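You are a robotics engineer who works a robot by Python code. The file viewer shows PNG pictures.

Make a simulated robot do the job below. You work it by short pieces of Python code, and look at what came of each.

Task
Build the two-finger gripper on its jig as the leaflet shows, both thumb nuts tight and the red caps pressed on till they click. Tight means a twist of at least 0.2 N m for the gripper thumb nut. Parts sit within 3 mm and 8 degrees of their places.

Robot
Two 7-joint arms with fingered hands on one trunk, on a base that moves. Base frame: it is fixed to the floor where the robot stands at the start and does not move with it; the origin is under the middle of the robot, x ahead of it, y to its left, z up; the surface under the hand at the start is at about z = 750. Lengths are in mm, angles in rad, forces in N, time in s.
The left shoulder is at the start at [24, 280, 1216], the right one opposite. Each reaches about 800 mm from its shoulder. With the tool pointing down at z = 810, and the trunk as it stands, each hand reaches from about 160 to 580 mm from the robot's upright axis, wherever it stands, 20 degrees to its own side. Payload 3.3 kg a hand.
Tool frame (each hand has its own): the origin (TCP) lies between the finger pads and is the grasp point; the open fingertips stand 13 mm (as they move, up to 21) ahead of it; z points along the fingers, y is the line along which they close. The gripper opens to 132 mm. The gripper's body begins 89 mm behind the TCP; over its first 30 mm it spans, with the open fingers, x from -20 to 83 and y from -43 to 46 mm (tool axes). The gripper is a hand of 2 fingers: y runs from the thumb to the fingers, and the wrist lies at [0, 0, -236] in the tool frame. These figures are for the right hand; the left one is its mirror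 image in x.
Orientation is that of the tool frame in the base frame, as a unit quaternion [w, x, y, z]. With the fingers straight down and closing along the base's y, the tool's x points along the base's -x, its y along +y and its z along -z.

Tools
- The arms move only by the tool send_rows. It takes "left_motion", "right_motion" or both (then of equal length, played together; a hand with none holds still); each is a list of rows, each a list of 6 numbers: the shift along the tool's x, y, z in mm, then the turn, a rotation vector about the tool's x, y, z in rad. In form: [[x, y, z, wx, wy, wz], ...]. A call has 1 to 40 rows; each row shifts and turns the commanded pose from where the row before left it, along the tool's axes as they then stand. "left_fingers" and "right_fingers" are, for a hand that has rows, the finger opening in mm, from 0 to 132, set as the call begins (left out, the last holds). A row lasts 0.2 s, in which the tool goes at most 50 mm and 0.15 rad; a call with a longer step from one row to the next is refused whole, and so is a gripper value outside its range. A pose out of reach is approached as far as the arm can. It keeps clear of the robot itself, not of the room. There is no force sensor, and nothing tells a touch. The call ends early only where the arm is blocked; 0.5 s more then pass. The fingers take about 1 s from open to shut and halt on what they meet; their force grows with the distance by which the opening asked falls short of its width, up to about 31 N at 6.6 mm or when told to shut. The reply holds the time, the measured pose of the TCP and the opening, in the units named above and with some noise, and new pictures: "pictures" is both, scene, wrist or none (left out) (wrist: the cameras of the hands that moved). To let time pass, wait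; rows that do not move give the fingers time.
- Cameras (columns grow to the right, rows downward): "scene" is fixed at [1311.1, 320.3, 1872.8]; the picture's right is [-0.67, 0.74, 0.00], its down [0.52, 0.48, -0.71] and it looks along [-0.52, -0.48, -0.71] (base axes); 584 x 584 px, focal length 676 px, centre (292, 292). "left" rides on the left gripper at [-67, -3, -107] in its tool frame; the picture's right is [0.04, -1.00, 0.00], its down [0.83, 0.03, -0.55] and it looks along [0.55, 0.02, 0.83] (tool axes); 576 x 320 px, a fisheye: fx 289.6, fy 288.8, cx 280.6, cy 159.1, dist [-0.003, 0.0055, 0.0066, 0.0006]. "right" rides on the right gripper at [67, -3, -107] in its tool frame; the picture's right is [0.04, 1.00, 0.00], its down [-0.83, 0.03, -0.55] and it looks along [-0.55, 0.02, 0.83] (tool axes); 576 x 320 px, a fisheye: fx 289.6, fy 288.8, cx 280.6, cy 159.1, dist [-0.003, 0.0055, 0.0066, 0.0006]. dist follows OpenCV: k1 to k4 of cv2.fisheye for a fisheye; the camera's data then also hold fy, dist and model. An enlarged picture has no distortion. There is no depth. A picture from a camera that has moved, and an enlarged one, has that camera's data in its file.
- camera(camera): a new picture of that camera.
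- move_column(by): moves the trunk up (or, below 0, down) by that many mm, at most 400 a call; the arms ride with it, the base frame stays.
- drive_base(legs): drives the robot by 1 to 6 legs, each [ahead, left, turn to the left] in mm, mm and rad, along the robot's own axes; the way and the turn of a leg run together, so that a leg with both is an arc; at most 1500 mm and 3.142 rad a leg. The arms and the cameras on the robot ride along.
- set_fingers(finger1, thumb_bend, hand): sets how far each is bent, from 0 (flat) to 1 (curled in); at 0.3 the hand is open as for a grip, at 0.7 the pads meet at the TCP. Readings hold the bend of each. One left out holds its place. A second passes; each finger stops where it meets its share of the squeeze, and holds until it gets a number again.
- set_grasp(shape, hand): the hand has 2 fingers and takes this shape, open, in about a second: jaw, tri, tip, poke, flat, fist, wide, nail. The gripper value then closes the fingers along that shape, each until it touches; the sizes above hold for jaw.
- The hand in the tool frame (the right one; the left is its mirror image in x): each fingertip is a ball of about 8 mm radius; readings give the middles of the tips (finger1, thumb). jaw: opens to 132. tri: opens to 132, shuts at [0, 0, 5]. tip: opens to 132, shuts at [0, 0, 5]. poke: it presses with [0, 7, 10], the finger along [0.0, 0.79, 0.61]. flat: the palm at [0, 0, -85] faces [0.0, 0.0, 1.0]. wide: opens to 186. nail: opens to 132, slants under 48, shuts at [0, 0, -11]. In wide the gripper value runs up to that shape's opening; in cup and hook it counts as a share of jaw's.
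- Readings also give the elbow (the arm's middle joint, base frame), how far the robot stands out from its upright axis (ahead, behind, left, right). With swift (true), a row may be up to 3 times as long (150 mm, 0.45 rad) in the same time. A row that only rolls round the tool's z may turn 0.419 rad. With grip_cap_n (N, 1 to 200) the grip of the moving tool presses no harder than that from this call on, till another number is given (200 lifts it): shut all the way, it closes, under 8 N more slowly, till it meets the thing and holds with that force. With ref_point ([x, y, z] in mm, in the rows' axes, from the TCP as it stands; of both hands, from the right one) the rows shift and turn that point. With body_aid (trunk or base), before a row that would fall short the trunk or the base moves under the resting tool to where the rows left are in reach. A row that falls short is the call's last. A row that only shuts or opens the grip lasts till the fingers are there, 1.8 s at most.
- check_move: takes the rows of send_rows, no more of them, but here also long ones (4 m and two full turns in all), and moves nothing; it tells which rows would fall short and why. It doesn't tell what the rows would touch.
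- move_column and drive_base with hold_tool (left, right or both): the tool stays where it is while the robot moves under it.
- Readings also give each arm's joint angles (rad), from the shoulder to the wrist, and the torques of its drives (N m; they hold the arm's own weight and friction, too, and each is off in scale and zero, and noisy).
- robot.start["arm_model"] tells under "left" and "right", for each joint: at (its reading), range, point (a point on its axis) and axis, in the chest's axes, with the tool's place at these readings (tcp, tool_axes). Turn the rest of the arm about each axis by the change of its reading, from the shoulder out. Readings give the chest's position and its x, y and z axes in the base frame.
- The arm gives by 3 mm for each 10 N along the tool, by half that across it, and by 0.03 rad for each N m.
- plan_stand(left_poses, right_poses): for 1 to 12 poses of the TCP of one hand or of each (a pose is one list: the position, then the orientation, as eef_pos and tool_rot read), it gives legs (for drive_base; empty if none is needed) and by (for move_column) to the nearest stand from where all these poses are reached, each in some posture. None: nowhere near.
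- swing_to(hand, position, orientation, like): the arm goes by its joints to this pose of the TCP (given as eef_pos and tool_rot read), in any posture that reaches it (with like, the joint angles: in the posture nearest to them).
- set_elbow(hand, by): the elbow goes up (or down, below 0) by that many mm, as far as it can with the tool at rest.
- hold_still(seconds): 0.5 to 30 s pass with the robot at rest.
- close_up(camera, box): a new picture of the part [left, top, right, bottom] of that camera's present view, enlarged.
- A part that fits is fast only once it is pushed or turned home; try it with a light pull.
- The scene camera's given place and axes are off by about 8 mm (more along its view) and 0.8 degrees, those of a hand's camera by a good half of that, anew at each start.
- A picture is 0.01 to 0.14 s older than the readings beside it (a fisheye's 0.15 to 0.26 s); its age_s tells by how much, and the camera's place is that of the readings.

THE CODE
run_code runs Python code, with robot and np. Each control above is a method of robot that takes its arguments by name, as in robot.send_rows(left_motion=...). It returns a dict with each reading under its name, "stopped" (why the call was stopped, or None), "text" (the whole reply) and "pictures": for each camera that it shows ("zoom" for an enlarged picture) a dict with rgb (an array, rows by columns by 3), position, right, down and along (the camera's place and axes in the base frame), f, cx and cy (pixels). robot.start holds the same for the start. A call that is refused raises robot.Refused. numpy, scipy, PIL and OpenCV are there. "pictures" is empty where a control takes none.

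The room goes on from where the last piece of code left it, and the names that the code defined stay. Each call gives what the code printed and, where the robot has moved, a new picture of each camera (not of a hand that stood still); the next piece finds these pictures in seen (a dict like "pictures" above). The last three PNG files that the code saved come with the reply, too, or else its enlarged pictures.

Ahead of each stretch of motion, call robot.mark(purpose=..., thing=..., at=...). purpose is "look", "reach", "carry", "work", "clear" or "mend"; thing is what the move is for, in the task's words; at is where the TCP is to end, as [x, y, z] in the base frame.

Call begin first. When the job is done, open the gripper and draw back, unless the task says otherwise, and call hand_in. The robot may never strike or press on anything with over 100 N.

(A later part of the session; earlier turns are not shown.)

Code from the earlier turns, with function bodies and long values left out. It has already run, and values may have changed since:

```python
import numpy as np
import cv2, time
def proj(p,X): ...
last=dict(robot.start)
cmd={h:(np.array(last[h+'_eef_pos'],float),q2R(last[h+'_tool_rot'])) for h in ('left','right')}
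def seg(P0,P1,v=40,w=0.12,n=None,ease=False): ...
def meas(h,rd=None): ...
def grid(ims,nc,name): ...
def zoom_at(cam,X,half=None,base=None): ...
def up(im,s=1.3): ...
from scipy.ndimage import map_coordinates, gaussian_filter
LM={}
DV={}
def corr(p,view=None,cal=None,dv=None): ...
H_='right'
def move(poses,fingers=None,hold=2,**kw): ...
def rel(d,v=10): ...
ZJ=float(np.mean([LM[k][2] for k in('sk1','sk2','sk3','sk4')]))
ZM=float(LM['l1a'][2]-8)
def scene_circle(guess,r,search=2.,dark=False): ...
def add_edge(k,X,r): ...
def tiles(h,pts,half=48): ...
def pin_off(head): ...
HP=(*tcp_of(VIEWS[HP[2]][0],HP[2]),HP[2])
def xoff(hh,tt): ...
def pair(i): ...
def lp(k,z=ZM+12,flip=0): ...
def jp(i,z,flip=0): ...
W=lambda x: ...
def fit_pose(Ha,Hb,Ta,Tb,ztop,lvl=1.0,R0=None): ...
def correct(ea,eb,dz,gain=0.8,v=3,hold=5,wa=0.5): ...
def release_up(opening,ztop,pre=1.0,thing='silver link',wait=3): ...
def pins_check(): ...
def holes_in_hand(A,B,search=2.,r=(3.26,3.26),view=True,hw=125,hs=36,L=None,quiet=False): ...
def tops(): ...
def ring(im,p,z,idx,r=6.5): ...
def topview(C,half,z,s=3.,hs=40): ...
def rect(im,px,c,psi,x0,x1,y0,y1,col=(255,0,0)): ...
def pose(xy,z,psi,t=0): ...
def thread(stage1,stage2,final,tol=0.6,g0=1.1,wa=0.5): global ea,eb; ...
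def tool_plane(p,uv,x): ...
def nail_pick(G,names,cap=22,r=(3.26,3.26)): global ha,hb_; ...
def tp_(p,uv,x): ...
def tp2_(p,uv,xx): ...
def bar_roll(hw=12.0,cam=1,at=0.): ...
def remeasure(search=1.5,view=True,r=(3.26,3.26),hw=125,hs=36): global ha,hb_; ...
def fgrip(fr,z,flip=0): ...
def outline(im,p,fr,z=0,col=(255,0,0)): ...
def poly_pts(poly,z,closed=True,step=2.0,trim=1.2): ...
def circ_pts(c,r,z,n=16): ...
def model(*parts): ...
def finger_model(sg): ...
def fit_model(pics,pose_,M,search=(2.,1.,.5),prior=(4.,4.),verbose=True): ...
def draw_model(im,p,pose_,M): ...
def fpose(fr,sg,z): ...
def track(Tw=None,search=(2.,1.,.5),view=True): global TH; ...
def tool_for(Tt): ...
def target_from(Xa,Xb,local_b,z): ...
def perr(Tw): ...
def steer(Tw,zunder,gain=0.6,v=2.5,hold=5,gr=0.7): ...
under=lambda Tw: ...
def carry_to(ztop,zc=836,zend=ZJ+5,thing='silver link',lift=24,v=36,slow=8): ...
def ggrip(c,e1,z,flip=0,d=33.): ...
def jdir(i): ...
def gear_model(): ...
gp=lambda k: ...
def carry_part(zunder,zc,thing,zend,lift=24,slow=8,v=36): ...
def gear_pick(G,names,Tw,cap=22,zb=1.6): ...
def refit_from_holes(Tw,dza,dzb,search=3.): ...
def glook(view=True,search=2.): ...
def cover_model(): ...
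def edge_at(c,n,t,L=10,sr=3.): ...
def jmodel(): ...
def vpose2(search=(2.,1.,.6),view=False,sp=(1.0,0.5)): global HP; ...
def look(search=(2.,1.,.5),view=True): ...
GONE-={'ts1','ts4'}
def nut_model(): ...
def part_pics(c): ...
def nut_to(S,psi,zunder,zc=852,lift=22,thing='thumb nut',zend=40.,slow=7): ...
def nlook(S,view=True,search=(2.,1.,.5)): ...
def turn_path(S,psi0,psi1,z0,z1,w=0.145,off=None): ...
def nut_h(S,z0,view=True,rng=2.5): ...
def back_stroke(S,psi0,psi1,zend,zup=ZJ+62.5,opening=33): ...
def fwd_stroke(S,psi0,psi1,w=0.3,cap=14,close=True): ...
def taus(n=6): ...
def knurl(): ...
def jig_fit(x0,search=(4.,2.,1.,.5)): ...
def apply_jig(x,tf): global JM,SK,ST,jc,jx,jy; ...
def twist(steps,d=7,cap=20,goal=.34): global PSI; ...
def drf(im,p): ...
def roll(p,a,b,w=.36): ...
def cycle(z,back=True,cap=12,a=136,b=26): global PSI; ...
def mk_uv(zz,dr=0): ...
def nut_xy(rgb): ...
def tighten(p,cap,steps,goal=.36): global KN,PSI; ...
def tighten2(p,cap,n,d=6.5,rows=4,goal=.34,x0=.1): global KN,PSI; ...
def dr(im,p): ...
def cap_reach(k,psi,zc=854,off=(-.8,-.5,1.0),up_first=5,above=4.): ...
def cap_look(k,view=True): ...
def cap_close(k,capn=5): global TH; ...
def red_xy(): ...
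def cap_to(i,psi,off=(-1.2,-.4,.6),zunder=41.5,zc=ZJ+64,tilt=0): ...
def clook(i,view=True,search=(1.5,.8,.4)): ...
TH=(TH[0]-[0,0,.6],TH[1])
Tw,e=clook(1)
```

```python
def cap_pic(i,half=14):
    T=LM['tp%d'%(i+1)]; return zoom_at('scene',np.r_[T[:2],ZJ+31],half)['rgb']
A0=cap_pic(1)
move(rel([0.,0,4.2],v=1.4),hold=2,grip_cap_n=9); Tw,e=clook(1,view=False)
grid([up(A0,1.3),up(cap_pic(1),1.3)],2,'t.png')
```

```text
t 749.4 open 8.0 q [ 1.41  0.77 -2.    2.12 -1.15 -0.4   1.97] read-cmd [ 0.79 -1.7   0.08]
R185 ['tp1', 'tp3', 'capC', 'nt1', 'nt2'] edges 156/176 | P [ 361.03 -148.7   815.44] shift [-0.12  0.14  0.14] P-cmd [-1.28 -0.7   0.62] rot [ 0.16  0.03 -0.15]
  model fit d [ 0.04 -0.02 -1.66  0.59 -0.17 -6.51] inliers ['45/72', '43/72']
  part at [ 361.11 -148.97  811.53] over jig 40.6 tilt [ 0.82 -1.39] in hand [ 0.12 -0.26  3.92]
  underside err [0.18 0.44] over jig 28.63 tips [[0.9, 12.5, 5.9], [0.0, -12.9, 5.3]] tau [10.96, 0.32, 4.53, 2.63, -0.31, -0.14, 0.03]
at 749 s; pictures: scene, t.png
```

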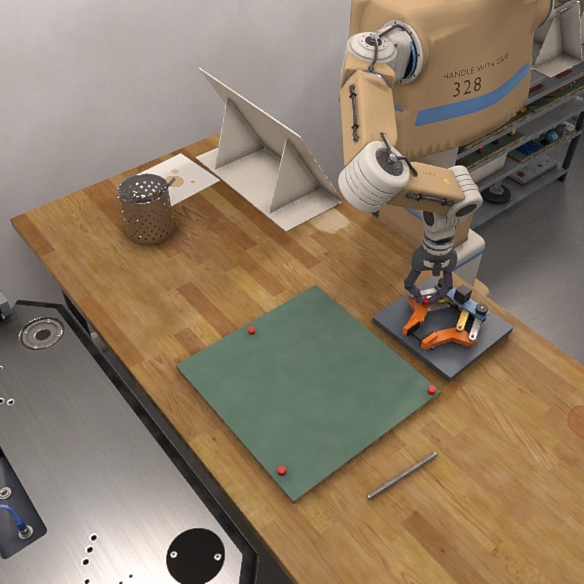

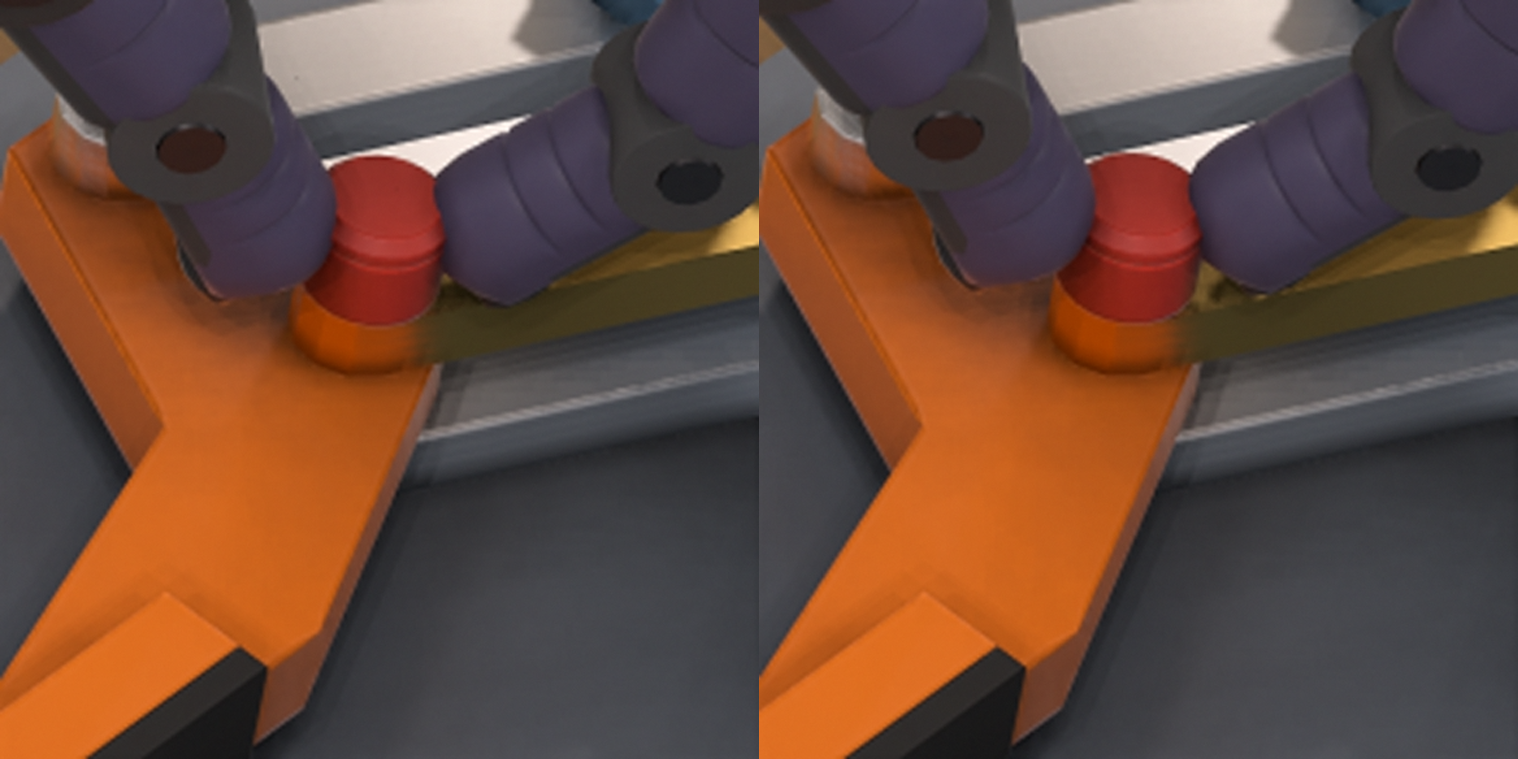

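```python
move(rel([0.,0,2.6],v=1.3),hold=1); TH=(TH[0]+[0,0,.6],TH[1]); Tw,e=clook(1,view=False)
grid([up(A0,1.3),up(cap_pic(1),1.3)],2,'t.png')
```

```text
t 750.5 open 6.2 q [ 1.42  0.77 -2.    2.13 -1.16 -0.39  1.98] read-cmd [-1.11 -1.4   2.28]
R186 ['tp1', 'capC', 'nt1', 'nt2'] edges 155/178 | P [ 360.29 -148.61  820.32] shift [-0.17  0.16  0.04] P-cmd [-2.02 -0.61  2.9 ] rot [ 0.22 -0.12 -0.14]
  model fit d [ 0.52 -0.31 -0.72  0.71  2.79  3.86] inliers ['22/72', '22/72']
  part at [ 361.13 -149.23  815.07] over jig 44.2 tilt [ 3.57 -2.01] in hand [-0.2  -1.03  5.25]
  underside err [-0.38  0.31] over jig 32.20 tips [[-1.0, 8.1, 3.6], [0.0, -8.6, 2.2]] tau [9.7, 0.52, 2.84, 1.6, -0.18, -0.13, 0.02]
at 750 s; pictures: scene, right, t.png
```

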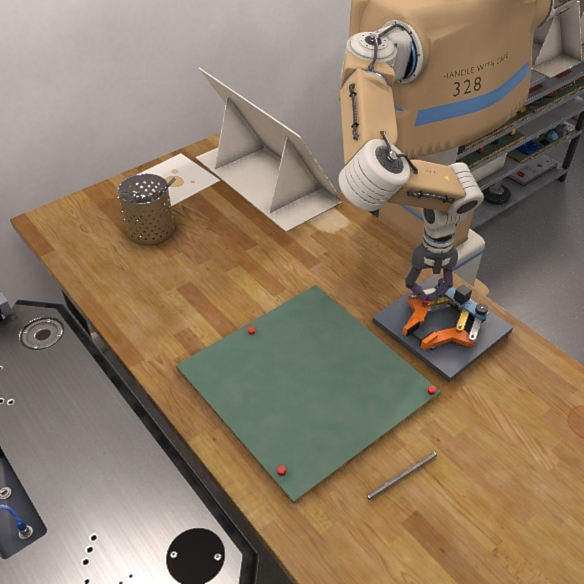

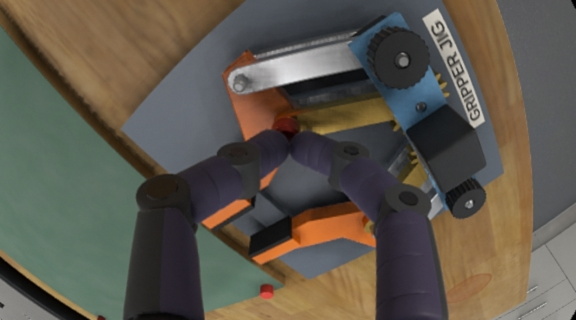

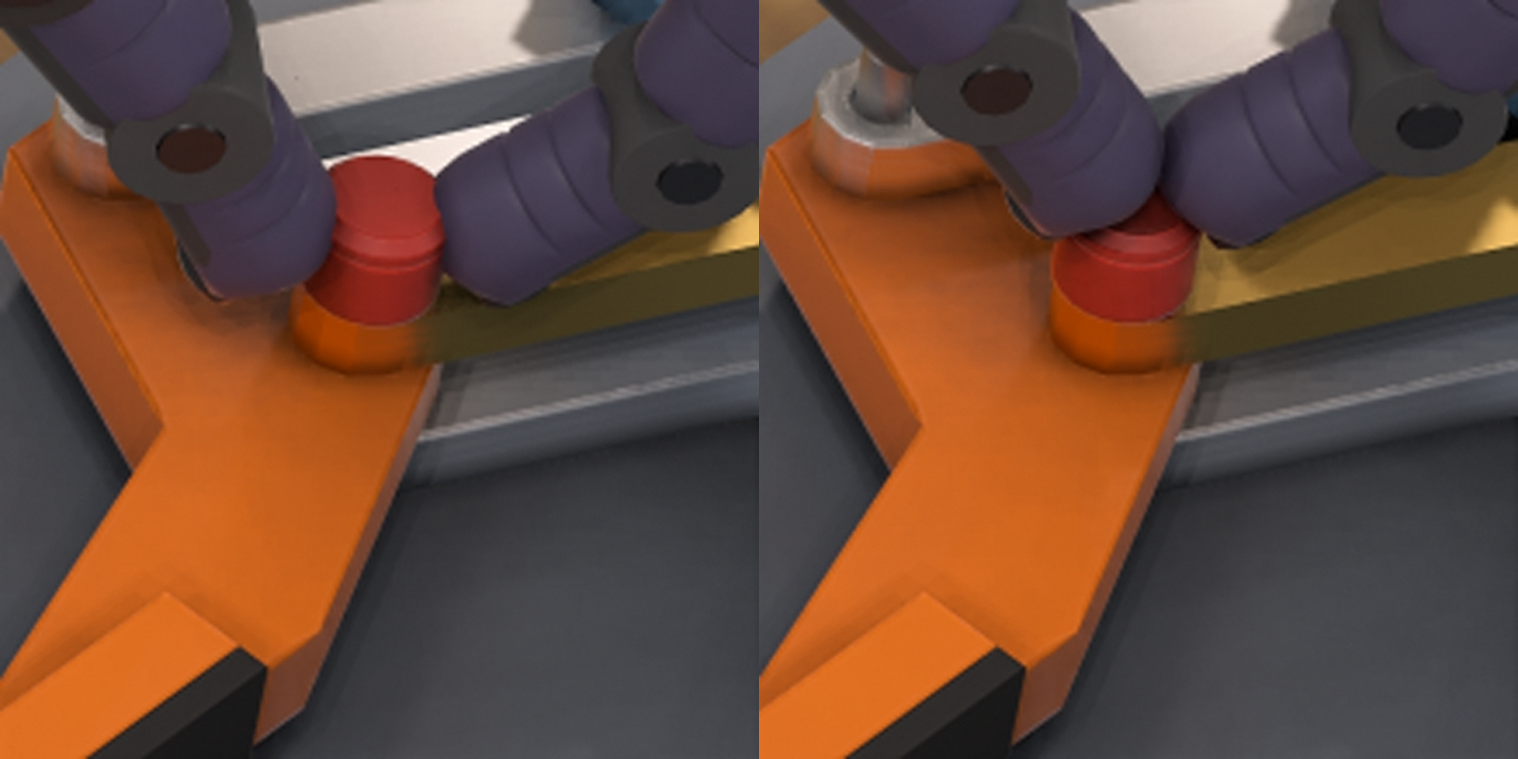

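```python
def red_bottom(i):
    """height of the cap's lower edge from the scene picture, axis held on the pin"""
    T=LM['tp%d'%(i+1)]; p=corr(zoom_at('scene',np.r_[T[:2],ZJ+31],14)); im=np.asarray(p['rgb'],np.float32); f=gaussian_filter(im[...,1]/(im[...,0]+5),1.2)
    az=np.arctan2(*(p['position']-T)[1::-1]); a=az+np.radians(np.linspace(-45,45,19)); zs=np.arange(26,33,.05); sc=[]
    for z in zs:
        uv=proj(p,np.c_[T[0]+7.5*np.cos(a),T[1]+7.5*np.sin(a),np.full(19,ZJ+z)]); sc.append(map_coordinates(f,uv.T[::-1],order=1).mean())
    g=np.abs(np.gradient(gaussian_filter(np.array(sc),2))); return zs[g.argmax()]
print('cap lower edge',red_bottom(1))
robot.mark(purpose='work',thing='red cap',at=[float(x) for x in cmd[H_][0]-[0,0,3]])
move(rel([0.2,0,-6.],v=1.5),hold=1,grip_cap_n=20); vpose2(); print(last['right_fingertips'],last['right_joint torques'],'cap lower edge',red_bottom(1))
grid([up(A0,1.3),up(cap_pic(1),1.3)],2,'t.png')
```

```text
cap lower edge 28.400000000000034
t 752.0 open 6.4 q [ 1.42  0.77 -2.    2.13 -1.16 -0.39  1.97] read-cmd [ 0.09 -1.1   7.98]
R187 ['tp1', 'capC', 'nt1', 'nt2'] edges 155/178 | P [ 360.63 -148.    820.25] shift [-0.12  0.15  0.08] P-cmd [-1.88  0.    8.83] rot [ 0.32 -0.06 -0.07]
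[[-1.0, 8.1, 3.6], [0.2, -6.6, 2.0]] [6.16, -0.21, 0.91, 0.75, 0.11, -0.27, -0.01] cap lower edge 28.05000000000003
at 752 s; pictures: scene, t.png
```

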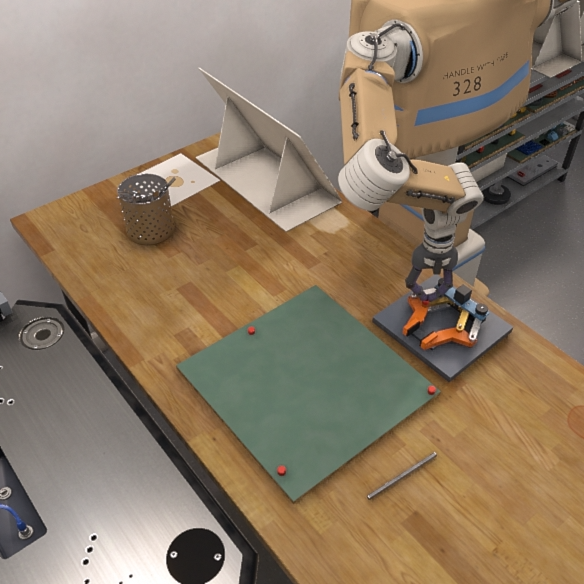

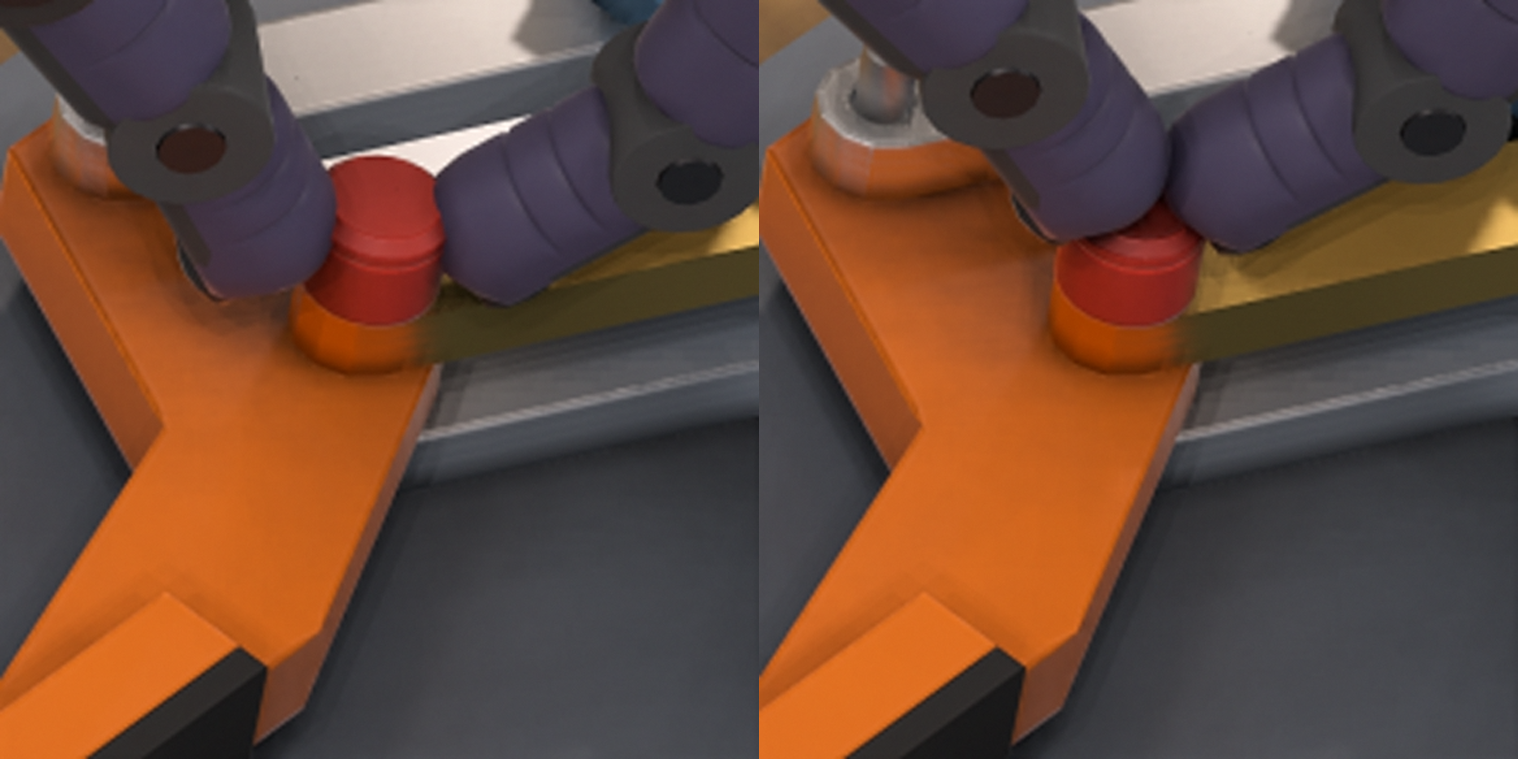

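```python
move(rel([0,0,-3.],v=1.5),hold=0); print('give',meas(H_)[0][2]-cmd[H_][0][2],last['right_joint torques'],'edge',red_bottom(1))
p0,R0=cmd[H_]; zfree=ZJ+50.4-1.
move(seg((p0,R0),(np.r_[p0[:2],zfree],R0),v=4),hold=0,grip_cap_n=5); print('unloaded edge',red_bottom(1))
pg=np.r_[p0[:2]+[-.2,-.2],ZJ+42.8-1.2]
robot.mark(purpose='reach',thing='red cap',at=[float(x) for x in pg])
move([cmd[H_]]+seg(cmd[H_],(pg,R0),v=3),fingers=24,hold=3)
vpose2(); print('cap in tool',HP[1].T@(np.r_[LM['tp2'][:2],ZJ+40.1]-HP[0]),'edge',red_bottom(1))
TH=(HP[1].T@(np.r_[LM['tp2'][:2],ZJ+40.1]-HP[0]),HP[1].T); Tw=track(search=(1.2,.7,.4))
```

```text
t 752.6 open 7.7 q [ 1.41  0.77 -2.    2.12 -1.16 -0.39  1.97] read-cmd [-0.31 -0.8  10.48]
give 10.480770811489379 [3.89, 0.17, -0.25, 0.13, 0.25, -0.33, 0.0] edge 28.10000000000003
t 753.6 open 5.5 q [ 1.42  0.77 -1.99  2.14 -1.17 -0.39  1.98] read-cmd [-1.11 -0.5  -0.7 ]
unloaded edge 28.400000000000034
t 755.8 open 24.0 q [ 1.4   0.76 -2.    2.11 -1.15 -0.4   1.96] read-cmd [-1.61 -0.3  -1.3 ]
R188 ['tp1', 'tp3', 'capC', 'nt1', 'nt2'] edges 156/174 | P [ 360.35 -148.44  813.22] shift [-0.12  0.17  0.08] P-cmd [-1.96 -0.24  0.72] rot [ 0.15 -0.   -0.15]
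cap in tool [ 0.15 -0.78  2.22] edge 28.950000000000042
  model fit d [-0.09 -0.11  0.46  1.2  -0.24  4.34] inliers ['46/72', '50/72']
  part at [ 360.66 -149.32  811.46] over jig 40.6 tilt [-0.19 -1.2 ] in hand [ 0.36 -0.86  1.76]
at 763 s; pictures: scene, right, t.png
```

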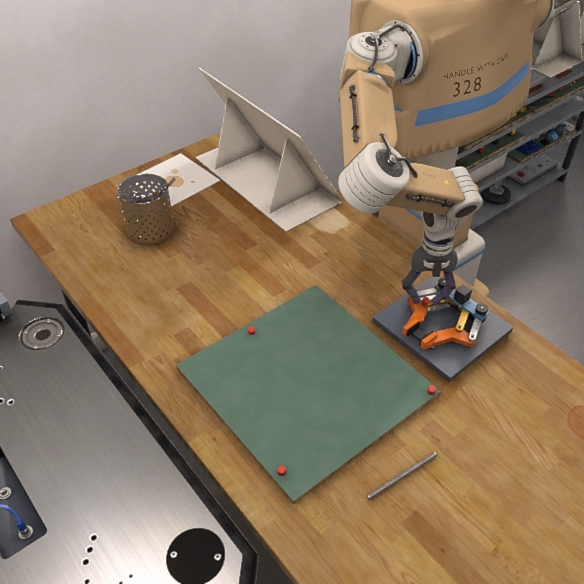

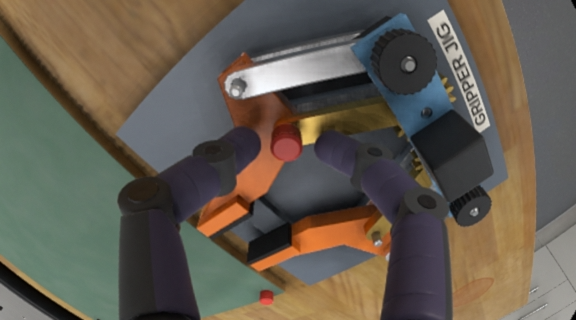

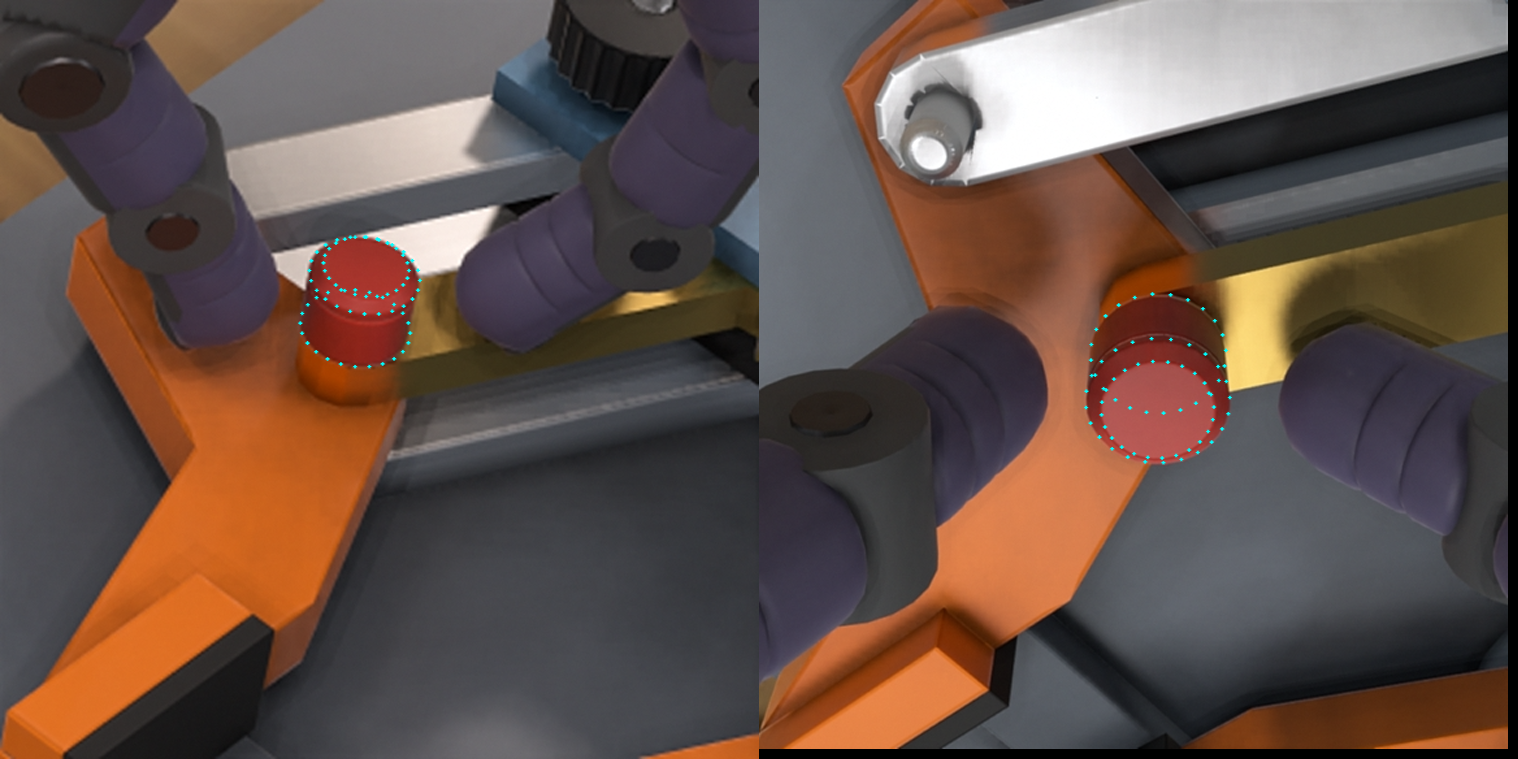

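```python
p0,R0=cmd[H_]; p1=p0+R0@np.array([.2,-.5,-.5])
robot.mark(purpose='work',thing='red cap',at=[float(x) for x in p1+[0,0,3]])
move([(p1,R0)],hold=0); move([(p1,R0)],fingers=0,hold=0,grip_cap_n=5); A0=cap_pic(1); t0=np.array(last['right_joint torques']); print(last['right_fingertips'],t0)
move(rel([0,0,3.2],v=1.1),hold=0); A1=cap_pic(1); print(last['right_fingertips'],np.array(last['right_joint torques'])-t0)
grid([up(A0,1.3),up(A1,1.3)],2,'t.png')
```

```text
t 764.2 open 24.0 q [ 1.4   0.76 -2.    2.12 -1.15 -0.4   1.96] read-cmd [-0.89 -0.09 -0.3 ]
t 765.3 open 11.3 q [ 1.4   0.76 -2.    2.12 -1.15 -0.4   1.96] read-cmd [-0.69 -0.09 -0.4 ]
[[-0.2, 13.4, 4.4], [-0.1, -14.3, 4.7]] [11.03  0.25  4.26  2.64 -0.02 -0.18  0.08]
t 766.4 open 9.3 q [ 1.4   0.77 -1.99  2.13 -1.16 -0.4   1.97] read-cmd [-1.49 -3.19  0.6 ]
[[0.1, 14.8, 6.3], [0.5, -13.2, 4.2]] [ 1.05  0.4   0.76  0.49 -0.12  0.25 -0.11]
at 766 s; pictures: scene, right, t.png
```

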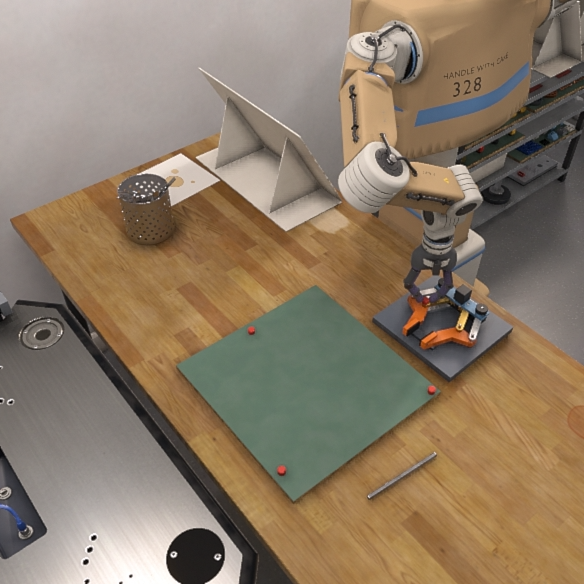

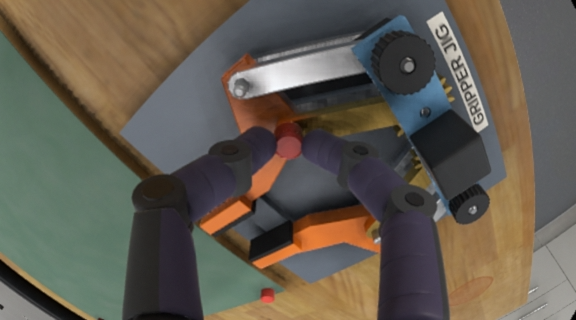

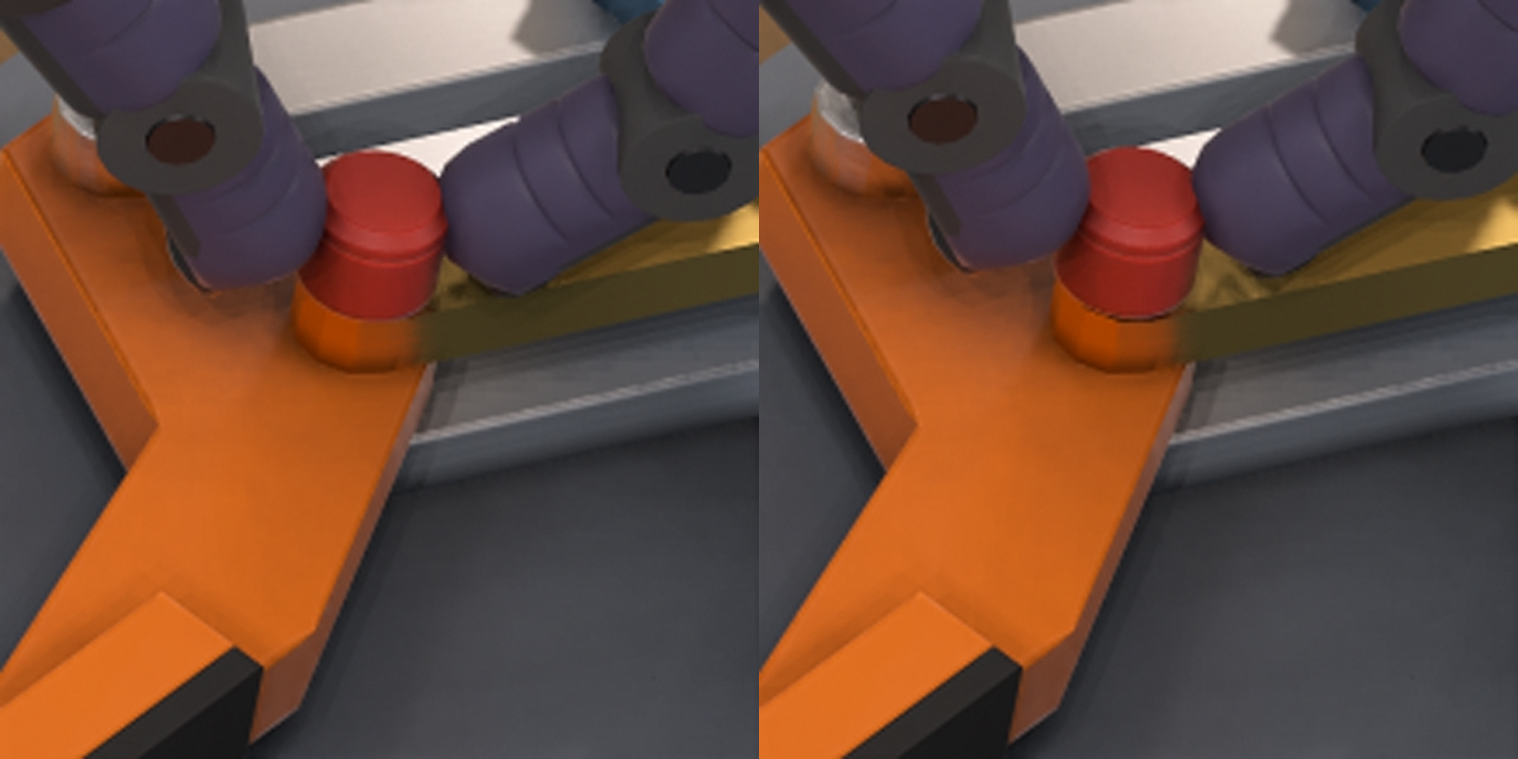

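```python
release_up(26,ZJ+60,pre=.3,thing='red cap',wait=2)
C,fr=scene_circle(np.r_[LM['tp2'][:2],ZJ+40.5],5.8,1.5); print(C-[0,0,ZJ],fr)
cap_reach('capA',42,zc=ZJ+68,off=(-.4,-1.2,1.0))
```

```text
t 768.4 open 24.8 q [ 1.44  0.78 -1.98  2.17 -1.19 -0.37  2.01] read-cmd [ 0.41 -2.39  0.7 ]
[ 360.89 -149.2    40.5 ] 0.5
16 [ 1.47  1.84 -2.35  1.65 -0.68 -0.03  0.45] 0.0 0.21
t 772.7 open 24.9 q [ 1.48  1.87 -2.35  1.67 -0.69 -0.05  0.43] read-cmd [-1.66 -3.87  0.18]
R189 capA:0.01 | P [ 654.93 -394.07  781.31] P-cmd [-1.83 -2.94  0.59] rot [ 0.15  0.02 -0.26]
cap in tool [-2.22  0.34  6.42] [[0.0, 20.7, 6.5], [0.1, -21.2, 4.6]] TCP over mat 18.49
at 773 s; pictures: scene, right, t.png
```

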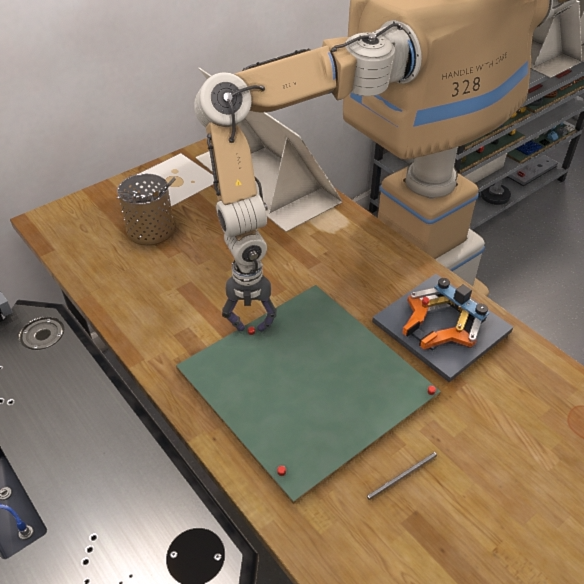

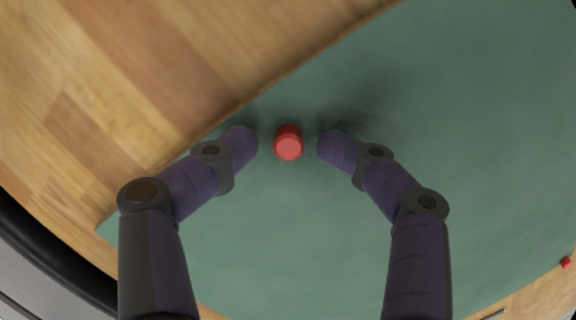

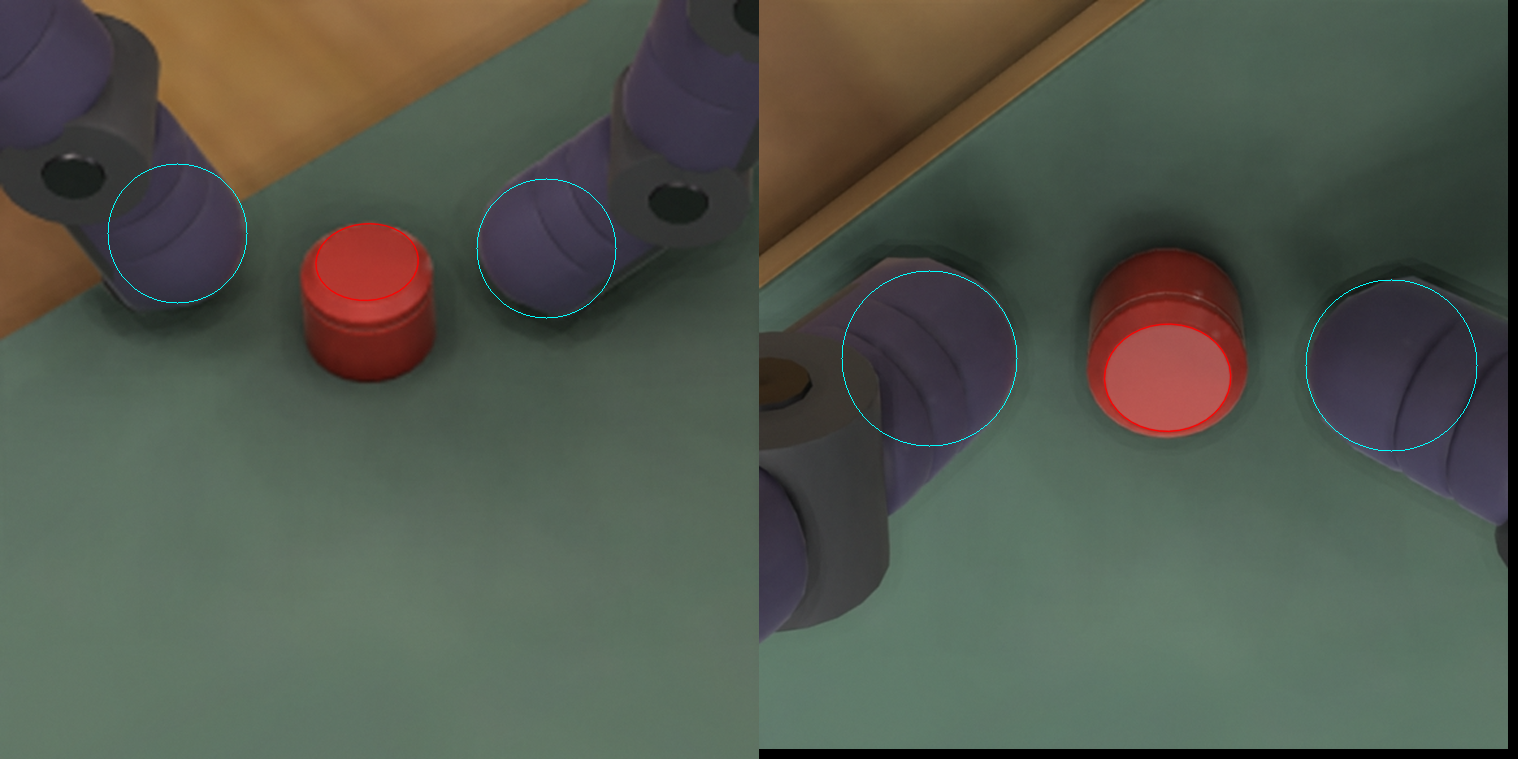

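```python
def disc_score(p,Cs,R,r):
    im=np.sqrt(gaussian_filter(np.asarray(p['rgb'],np.float32),(1,1,0))+5); a=np.linspace(0,2*np.pi,36,endpoint=False); ring=np.c_[np.zeros(36),np.cos(a),np.sin(a)]@R.T; v=[]
    for rr_ in(r-.3,r+.3):
        uv=proj(p,(Cs[:,None]+rr_*ring[None]).reshape(-1,3)); v.append(np.stack([map_coordinates(im[...,c],uv.T[::-1],order=1,mode='nearest') for c in range(3)],-1))
    return np.sqrt(np.linalg.norm(v[0]-v[1],axis=1)).reshape(len(Cs),-1).mean(1)
def hub_fix(h=10.,view=True,apply=True):
    """shift of the hand along the hand camera's line of sight, from the knuckle discs"""
    global HP
    P,R,v=HP; tips=np.array(last['right_fingertips']); hubs=[]; pics=[]
    for g in([h,tips[0][1]+17.,-11.5],[h,tips[1][1]-9.,-15.5]):
        z=zoom_at('right',W(np.array(g)),26); z['hand']='right'; p=corr(z,v); best=None
        Y,Z=np.meshgrid(np.arange(-4,4.01,.15),np.arange(-4,4.01,.15)); Ct=np.array(g)+np.c_[0*Y.ravel(),Y.ravel(),Z.ravel()]
        for r in(3.3,3.5,3.7,3.9):
            s=disc_score(p,P+Ct@R.T,R,r)
            if best is None or s.max()>best[0]: best=(s.max(),Ct[s.argmax()],r)
        hubs.append(best); pics.append(p)
    ps=corr(zoom_at('scene',W(np.array([0,0,-8.])),26)); sg=np.sign((ps['position']-P)@R[:,0]); los=R@np.array([-.5,0,.866]); ss=np.arange(-3,3.01,.05); out=[]
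    for sc,c,r in hubs:
        S_,L_=np.meshgrid(ss,np.arange(-.6,.61,.1)); Cs=P+R@(c*[sg,1,1])+S_.ravel()[:,None]*los+L_.ravel()[:,None]*R[:,1]; s=disc_score(ps,Cs,R,r); out.append((S_.ravel()[s.argmax()],L_.ravel()[s.argmax()],s.max()))
    print('hubs',[(b[1].round(1),b[2]) for b in hubs],'shift',np.round(out,2).tolist())
    s=np.mean([o[0] for o in out])
    if view:
        a=np.linspace(0,2*np.pi,24,endpoint=False); ring=np.c_[np.zeros(24),np.cos(a),np.sin(a)]@R.T; ims=[]
        for p,k,d in((pics[0],1,0),(pics[1],1,0),(ps,sg,s)):
            im=p['rgb'].copy()
            for sc,c,r in hubs:
                for u,w in proj(p,P+R@(c*[k,1,1])+d*los+r*ring): cv2.circle(im,(int(round(u)),int(round(w))),1,(0,255,255),-1)
            ims.append(im)
        grid(ims,3,'h.png')
    if apply: DV[v][:3]+=s*los; HP=(P+s*los,R,v)
    return s
s=hub_fix(); print(s,'cap in tool',HP[1].T@(LM['capA']-HP[0]),'TCP over mat',HP[0][2]-ZM)
```

```text
hubs [(array([ 10. ,  35.2, -13. ]), 3.5), (array([ 10. , -30.6, -16.4]), 3.7)] shift [[0.5, 0.6, 0.89], [-0.15, -0.4, 1.34]]
0.17499999999998872 cap in tool [-2.13  0.34  6.27] TCP over mat 18.342087201838467
at 773 s; pictures: h.png
```

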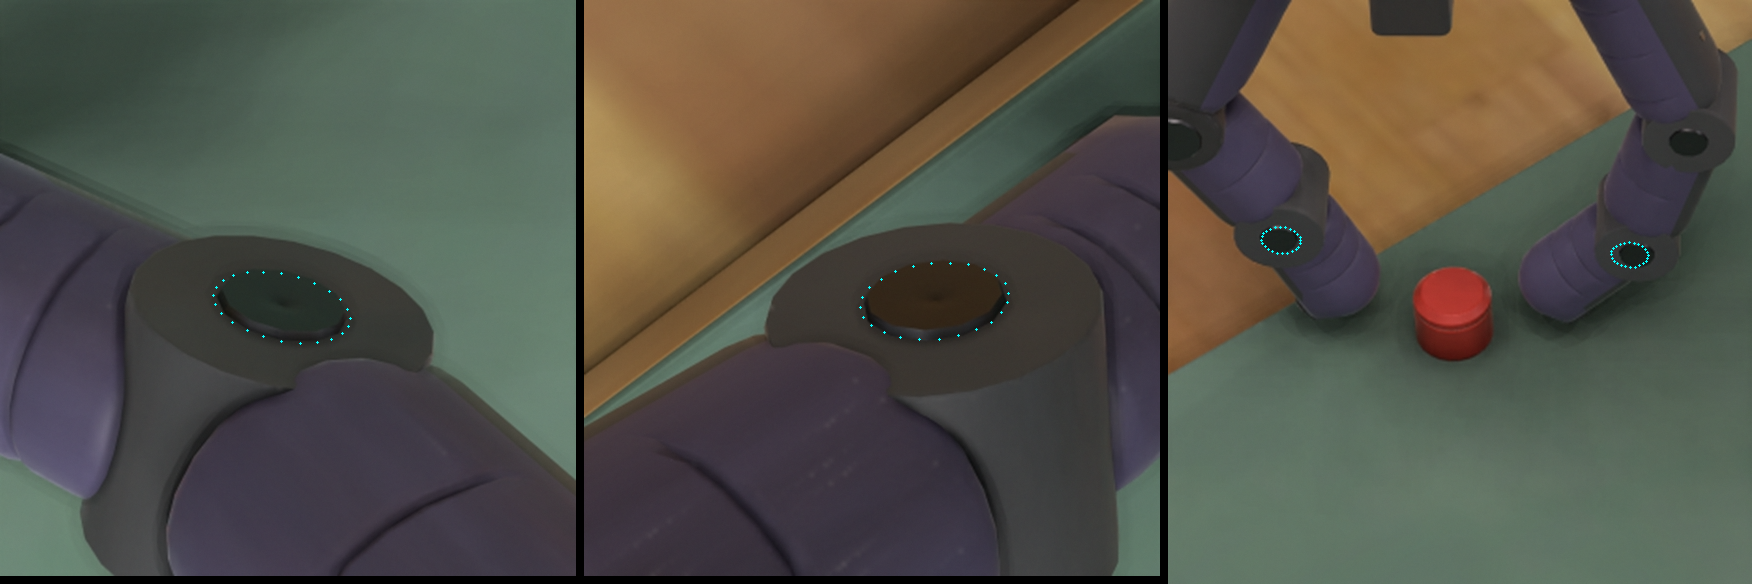

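```python
p0,R0=cmd[H_]; p1=p0+R0@np.array([-1.8,.3,3.4])
move(seg((p0,R0),(p1,R0),v=1.4),hold=3); cap_look('capA',view=False); s=hub_fix(h=9.3); print(s,'cap in tool',HP[1].T@(LM['capA']-HP[0]),'TCP over mat',HP[0][2]-ZM)
```

```text
t 774.0 open 24.9 q [ 1.43  1.83 -2.36  1.65 -0.63 -0.03  0.46] read-cmd [ 0.7  -3.7   0.68]
R190 capA:0.01 | P [ 657.02 -392.05  778.68] P-cmd [-0.88 -2.35  1.36] rot [ 0.2   0.08 -0.23]
cap in tool [0.68 0.22 3.78] [[0.0, 20.7, 6.5], [0.1, -21.2, 4.6]] TCP over mat 15.86
hubs [(array([  9.3,  35.6, -11.9]), 3.5), (array([  9.3, -30.9, -15.3]), 3.7)] shift [[0.3, 0.6, 1.23], [-0.05, -0.2, 1.34]]
0.1249999999999889 cap in tool [0.75 0.22 3.67] TCP over mat 15.752711935988941
at 774 s; pictures: scene, h.png
```

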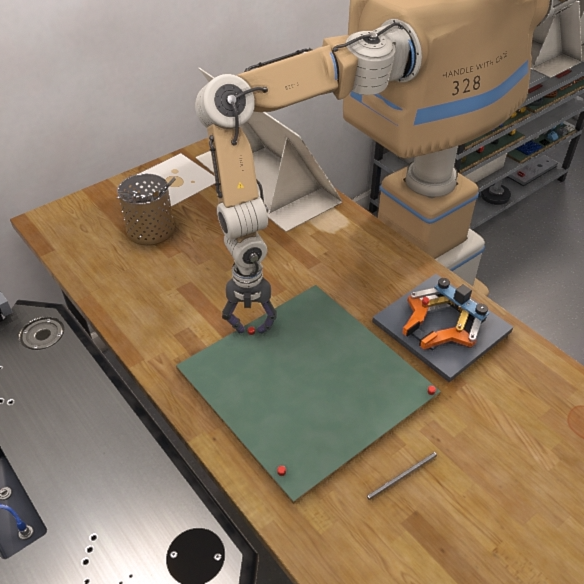

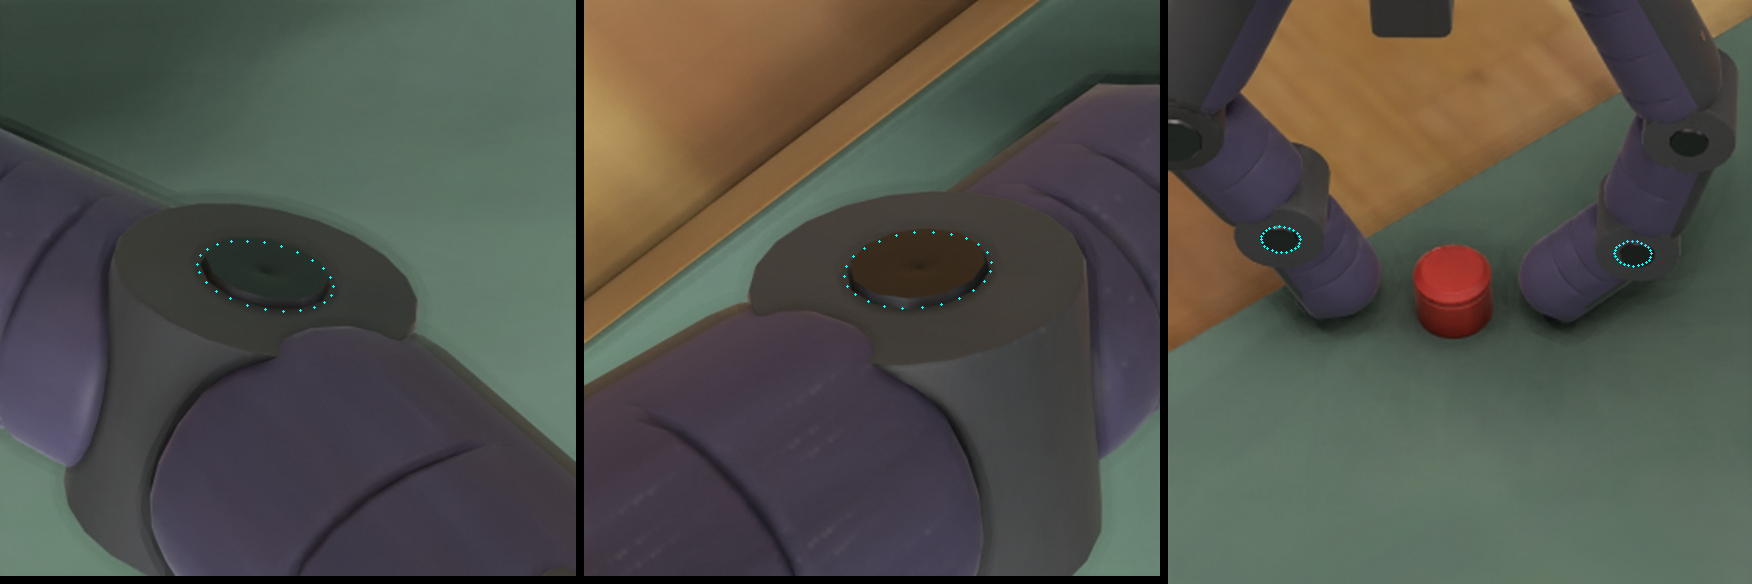

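```python
p0,R0=cmd[H_]; p1=p0+R0@np.array([.45,.1,.75])
move([(p1,R0)],hold=3); cap_look('capA',view=False); s=hub_fix(h=9.2,view=False); h=HP[1].T@(LM['capA']-HP[0]); print('cap in tool',h,'TCP over mat',HP[0][2]-ZM)
if abs(h[0])<.45 and h[2]<3.2:
    HP0=HP; move([cmd[H_]],fingers=0,hold=0,grip_cap_n=5); GONE.add('capA'); print(last['right_fingertips'])
    y=np.mean(last['right_fingertips'],0)[1]; TH=(np.array([h[0],y,h[2]+.2]),HP[1].T)
    grid([up(zoom_at('scene',LM['capA'],20)['rgb'],1.3),up(zoom_at('right',LM['capA'],60)['rgb'],1.3)],2,'t.png')
```

```text
t 774.9 open 24.9 q [ 1.35  1.81 -2.32  1.66 -0.59 -0.02  0.48] read-cmd [-0.9  -3.38  0.13]
R191 capA:0.01 | P [ 656.19 -392.25  777.97] P-cmd [-1.3  -2.33  1.4 ] rot [ 0.14  0.04 -0.19]
cap in tool [-0.07 -0.17  3.07] [[0.0, 20.7, 6.5], [0.1, -21.2, 4.6]] TCP over mat 15.15
hubs [(array([  9.2,  35.8, -11.6]), 3.5), (array([  9.2, -30.9, -15. ]), 3.9)] shift [[0.6, 0.6, 1.34], [0.35, -0.4, 1.14]]
cap in tool [ 0.17 -0.17  2.66] TCP over mat 14.73798744760461
t 776.2 open 11.3 q [ 1.35  1.81 -2.32  1.66 -0.59 -0.02  0.48] read-cmd [-0.7  -3.38  0.23]
[[-0.1, 12.7, 4.9], [0.2, -14.0, 4.6]]
at 776 s; pictures: scene, right, t.png
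```

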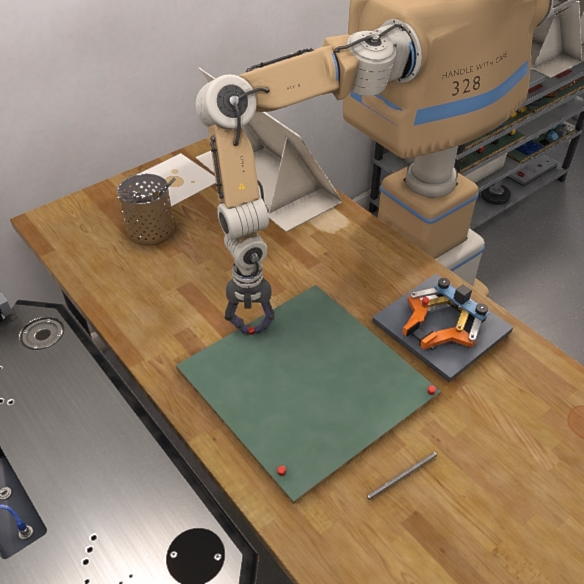

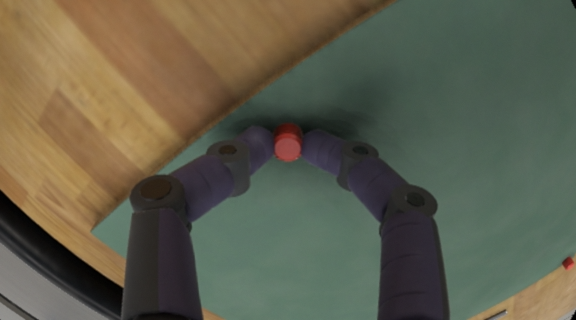

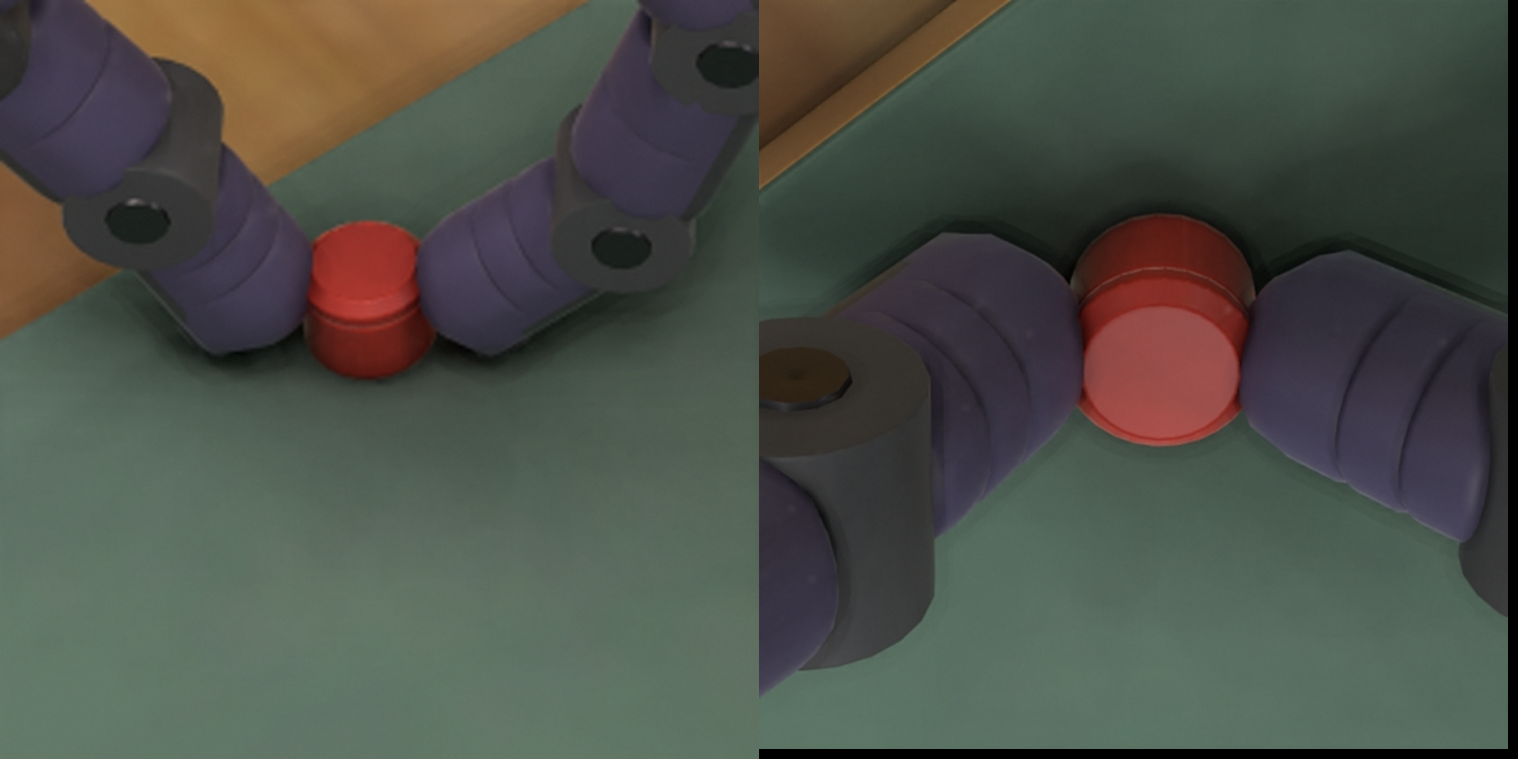

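```python
add_edge('cp2',np.r_[360.75,-149.27,ZJ+40.5],5.8); GONE.add('cp2'); GONE.add('tp1')
TH=(TH[0]+[0,.3,.3],TH[1])
if cap_to(0,42,off=(-1.7,-.9,1.2),zunder=40.,zc=ZJ+66): Tw,e=clook(0)
```

```text
t 777.0 open 11.3 q [ 1.34  1.84 -2.26  1.68 -0.64 -0.03  0.47] read-cmd [-1.1  -3.38  0.23]
cap in picture [286.4 306.1 225.6] [287.1 305.6 225.4]
18 [ 1.36  0.8  -1.96  2.23 -1.21 -0.45  2.04] 0.0 0.18
t 781.7 open 11.3 q [ 1.34  0.82 -1.92  2.28 -1.26 -0.47  2.08] read-cmd [-0.08 -2.28 -0.56]
[308.2 335.7 334.9]
R192 ['capC', 'nt1', 'nt2'] edges 134/158 | P [ 357.56 -182.98  825.99] shift [-0.17  0.3  -0.06] P-cmd [-0.92 -1.35  1.13] rot [ 0.14 -0.   -0.17]
  model fit d [-0.01  0.31  0.34  1.25 -0.13 -7.29] inliers ['47/72', '53/72']
  part at [ 357.64 -183.13  823.17] over jig 52.3 tilt [-0.25 -1.23] in hand [ 0.05 -0.17  2.82]
  underside err [0.8  0.02] over jig 40.27 tips [[-0.1, 12.7, 4.9], [0.2, -14.0, 4.6]] tau [10.18, 0.83, 3.96, 2.75, -0.05, -0.07, -0.01]
at 782 s; pictures: scene, right, t.png
```

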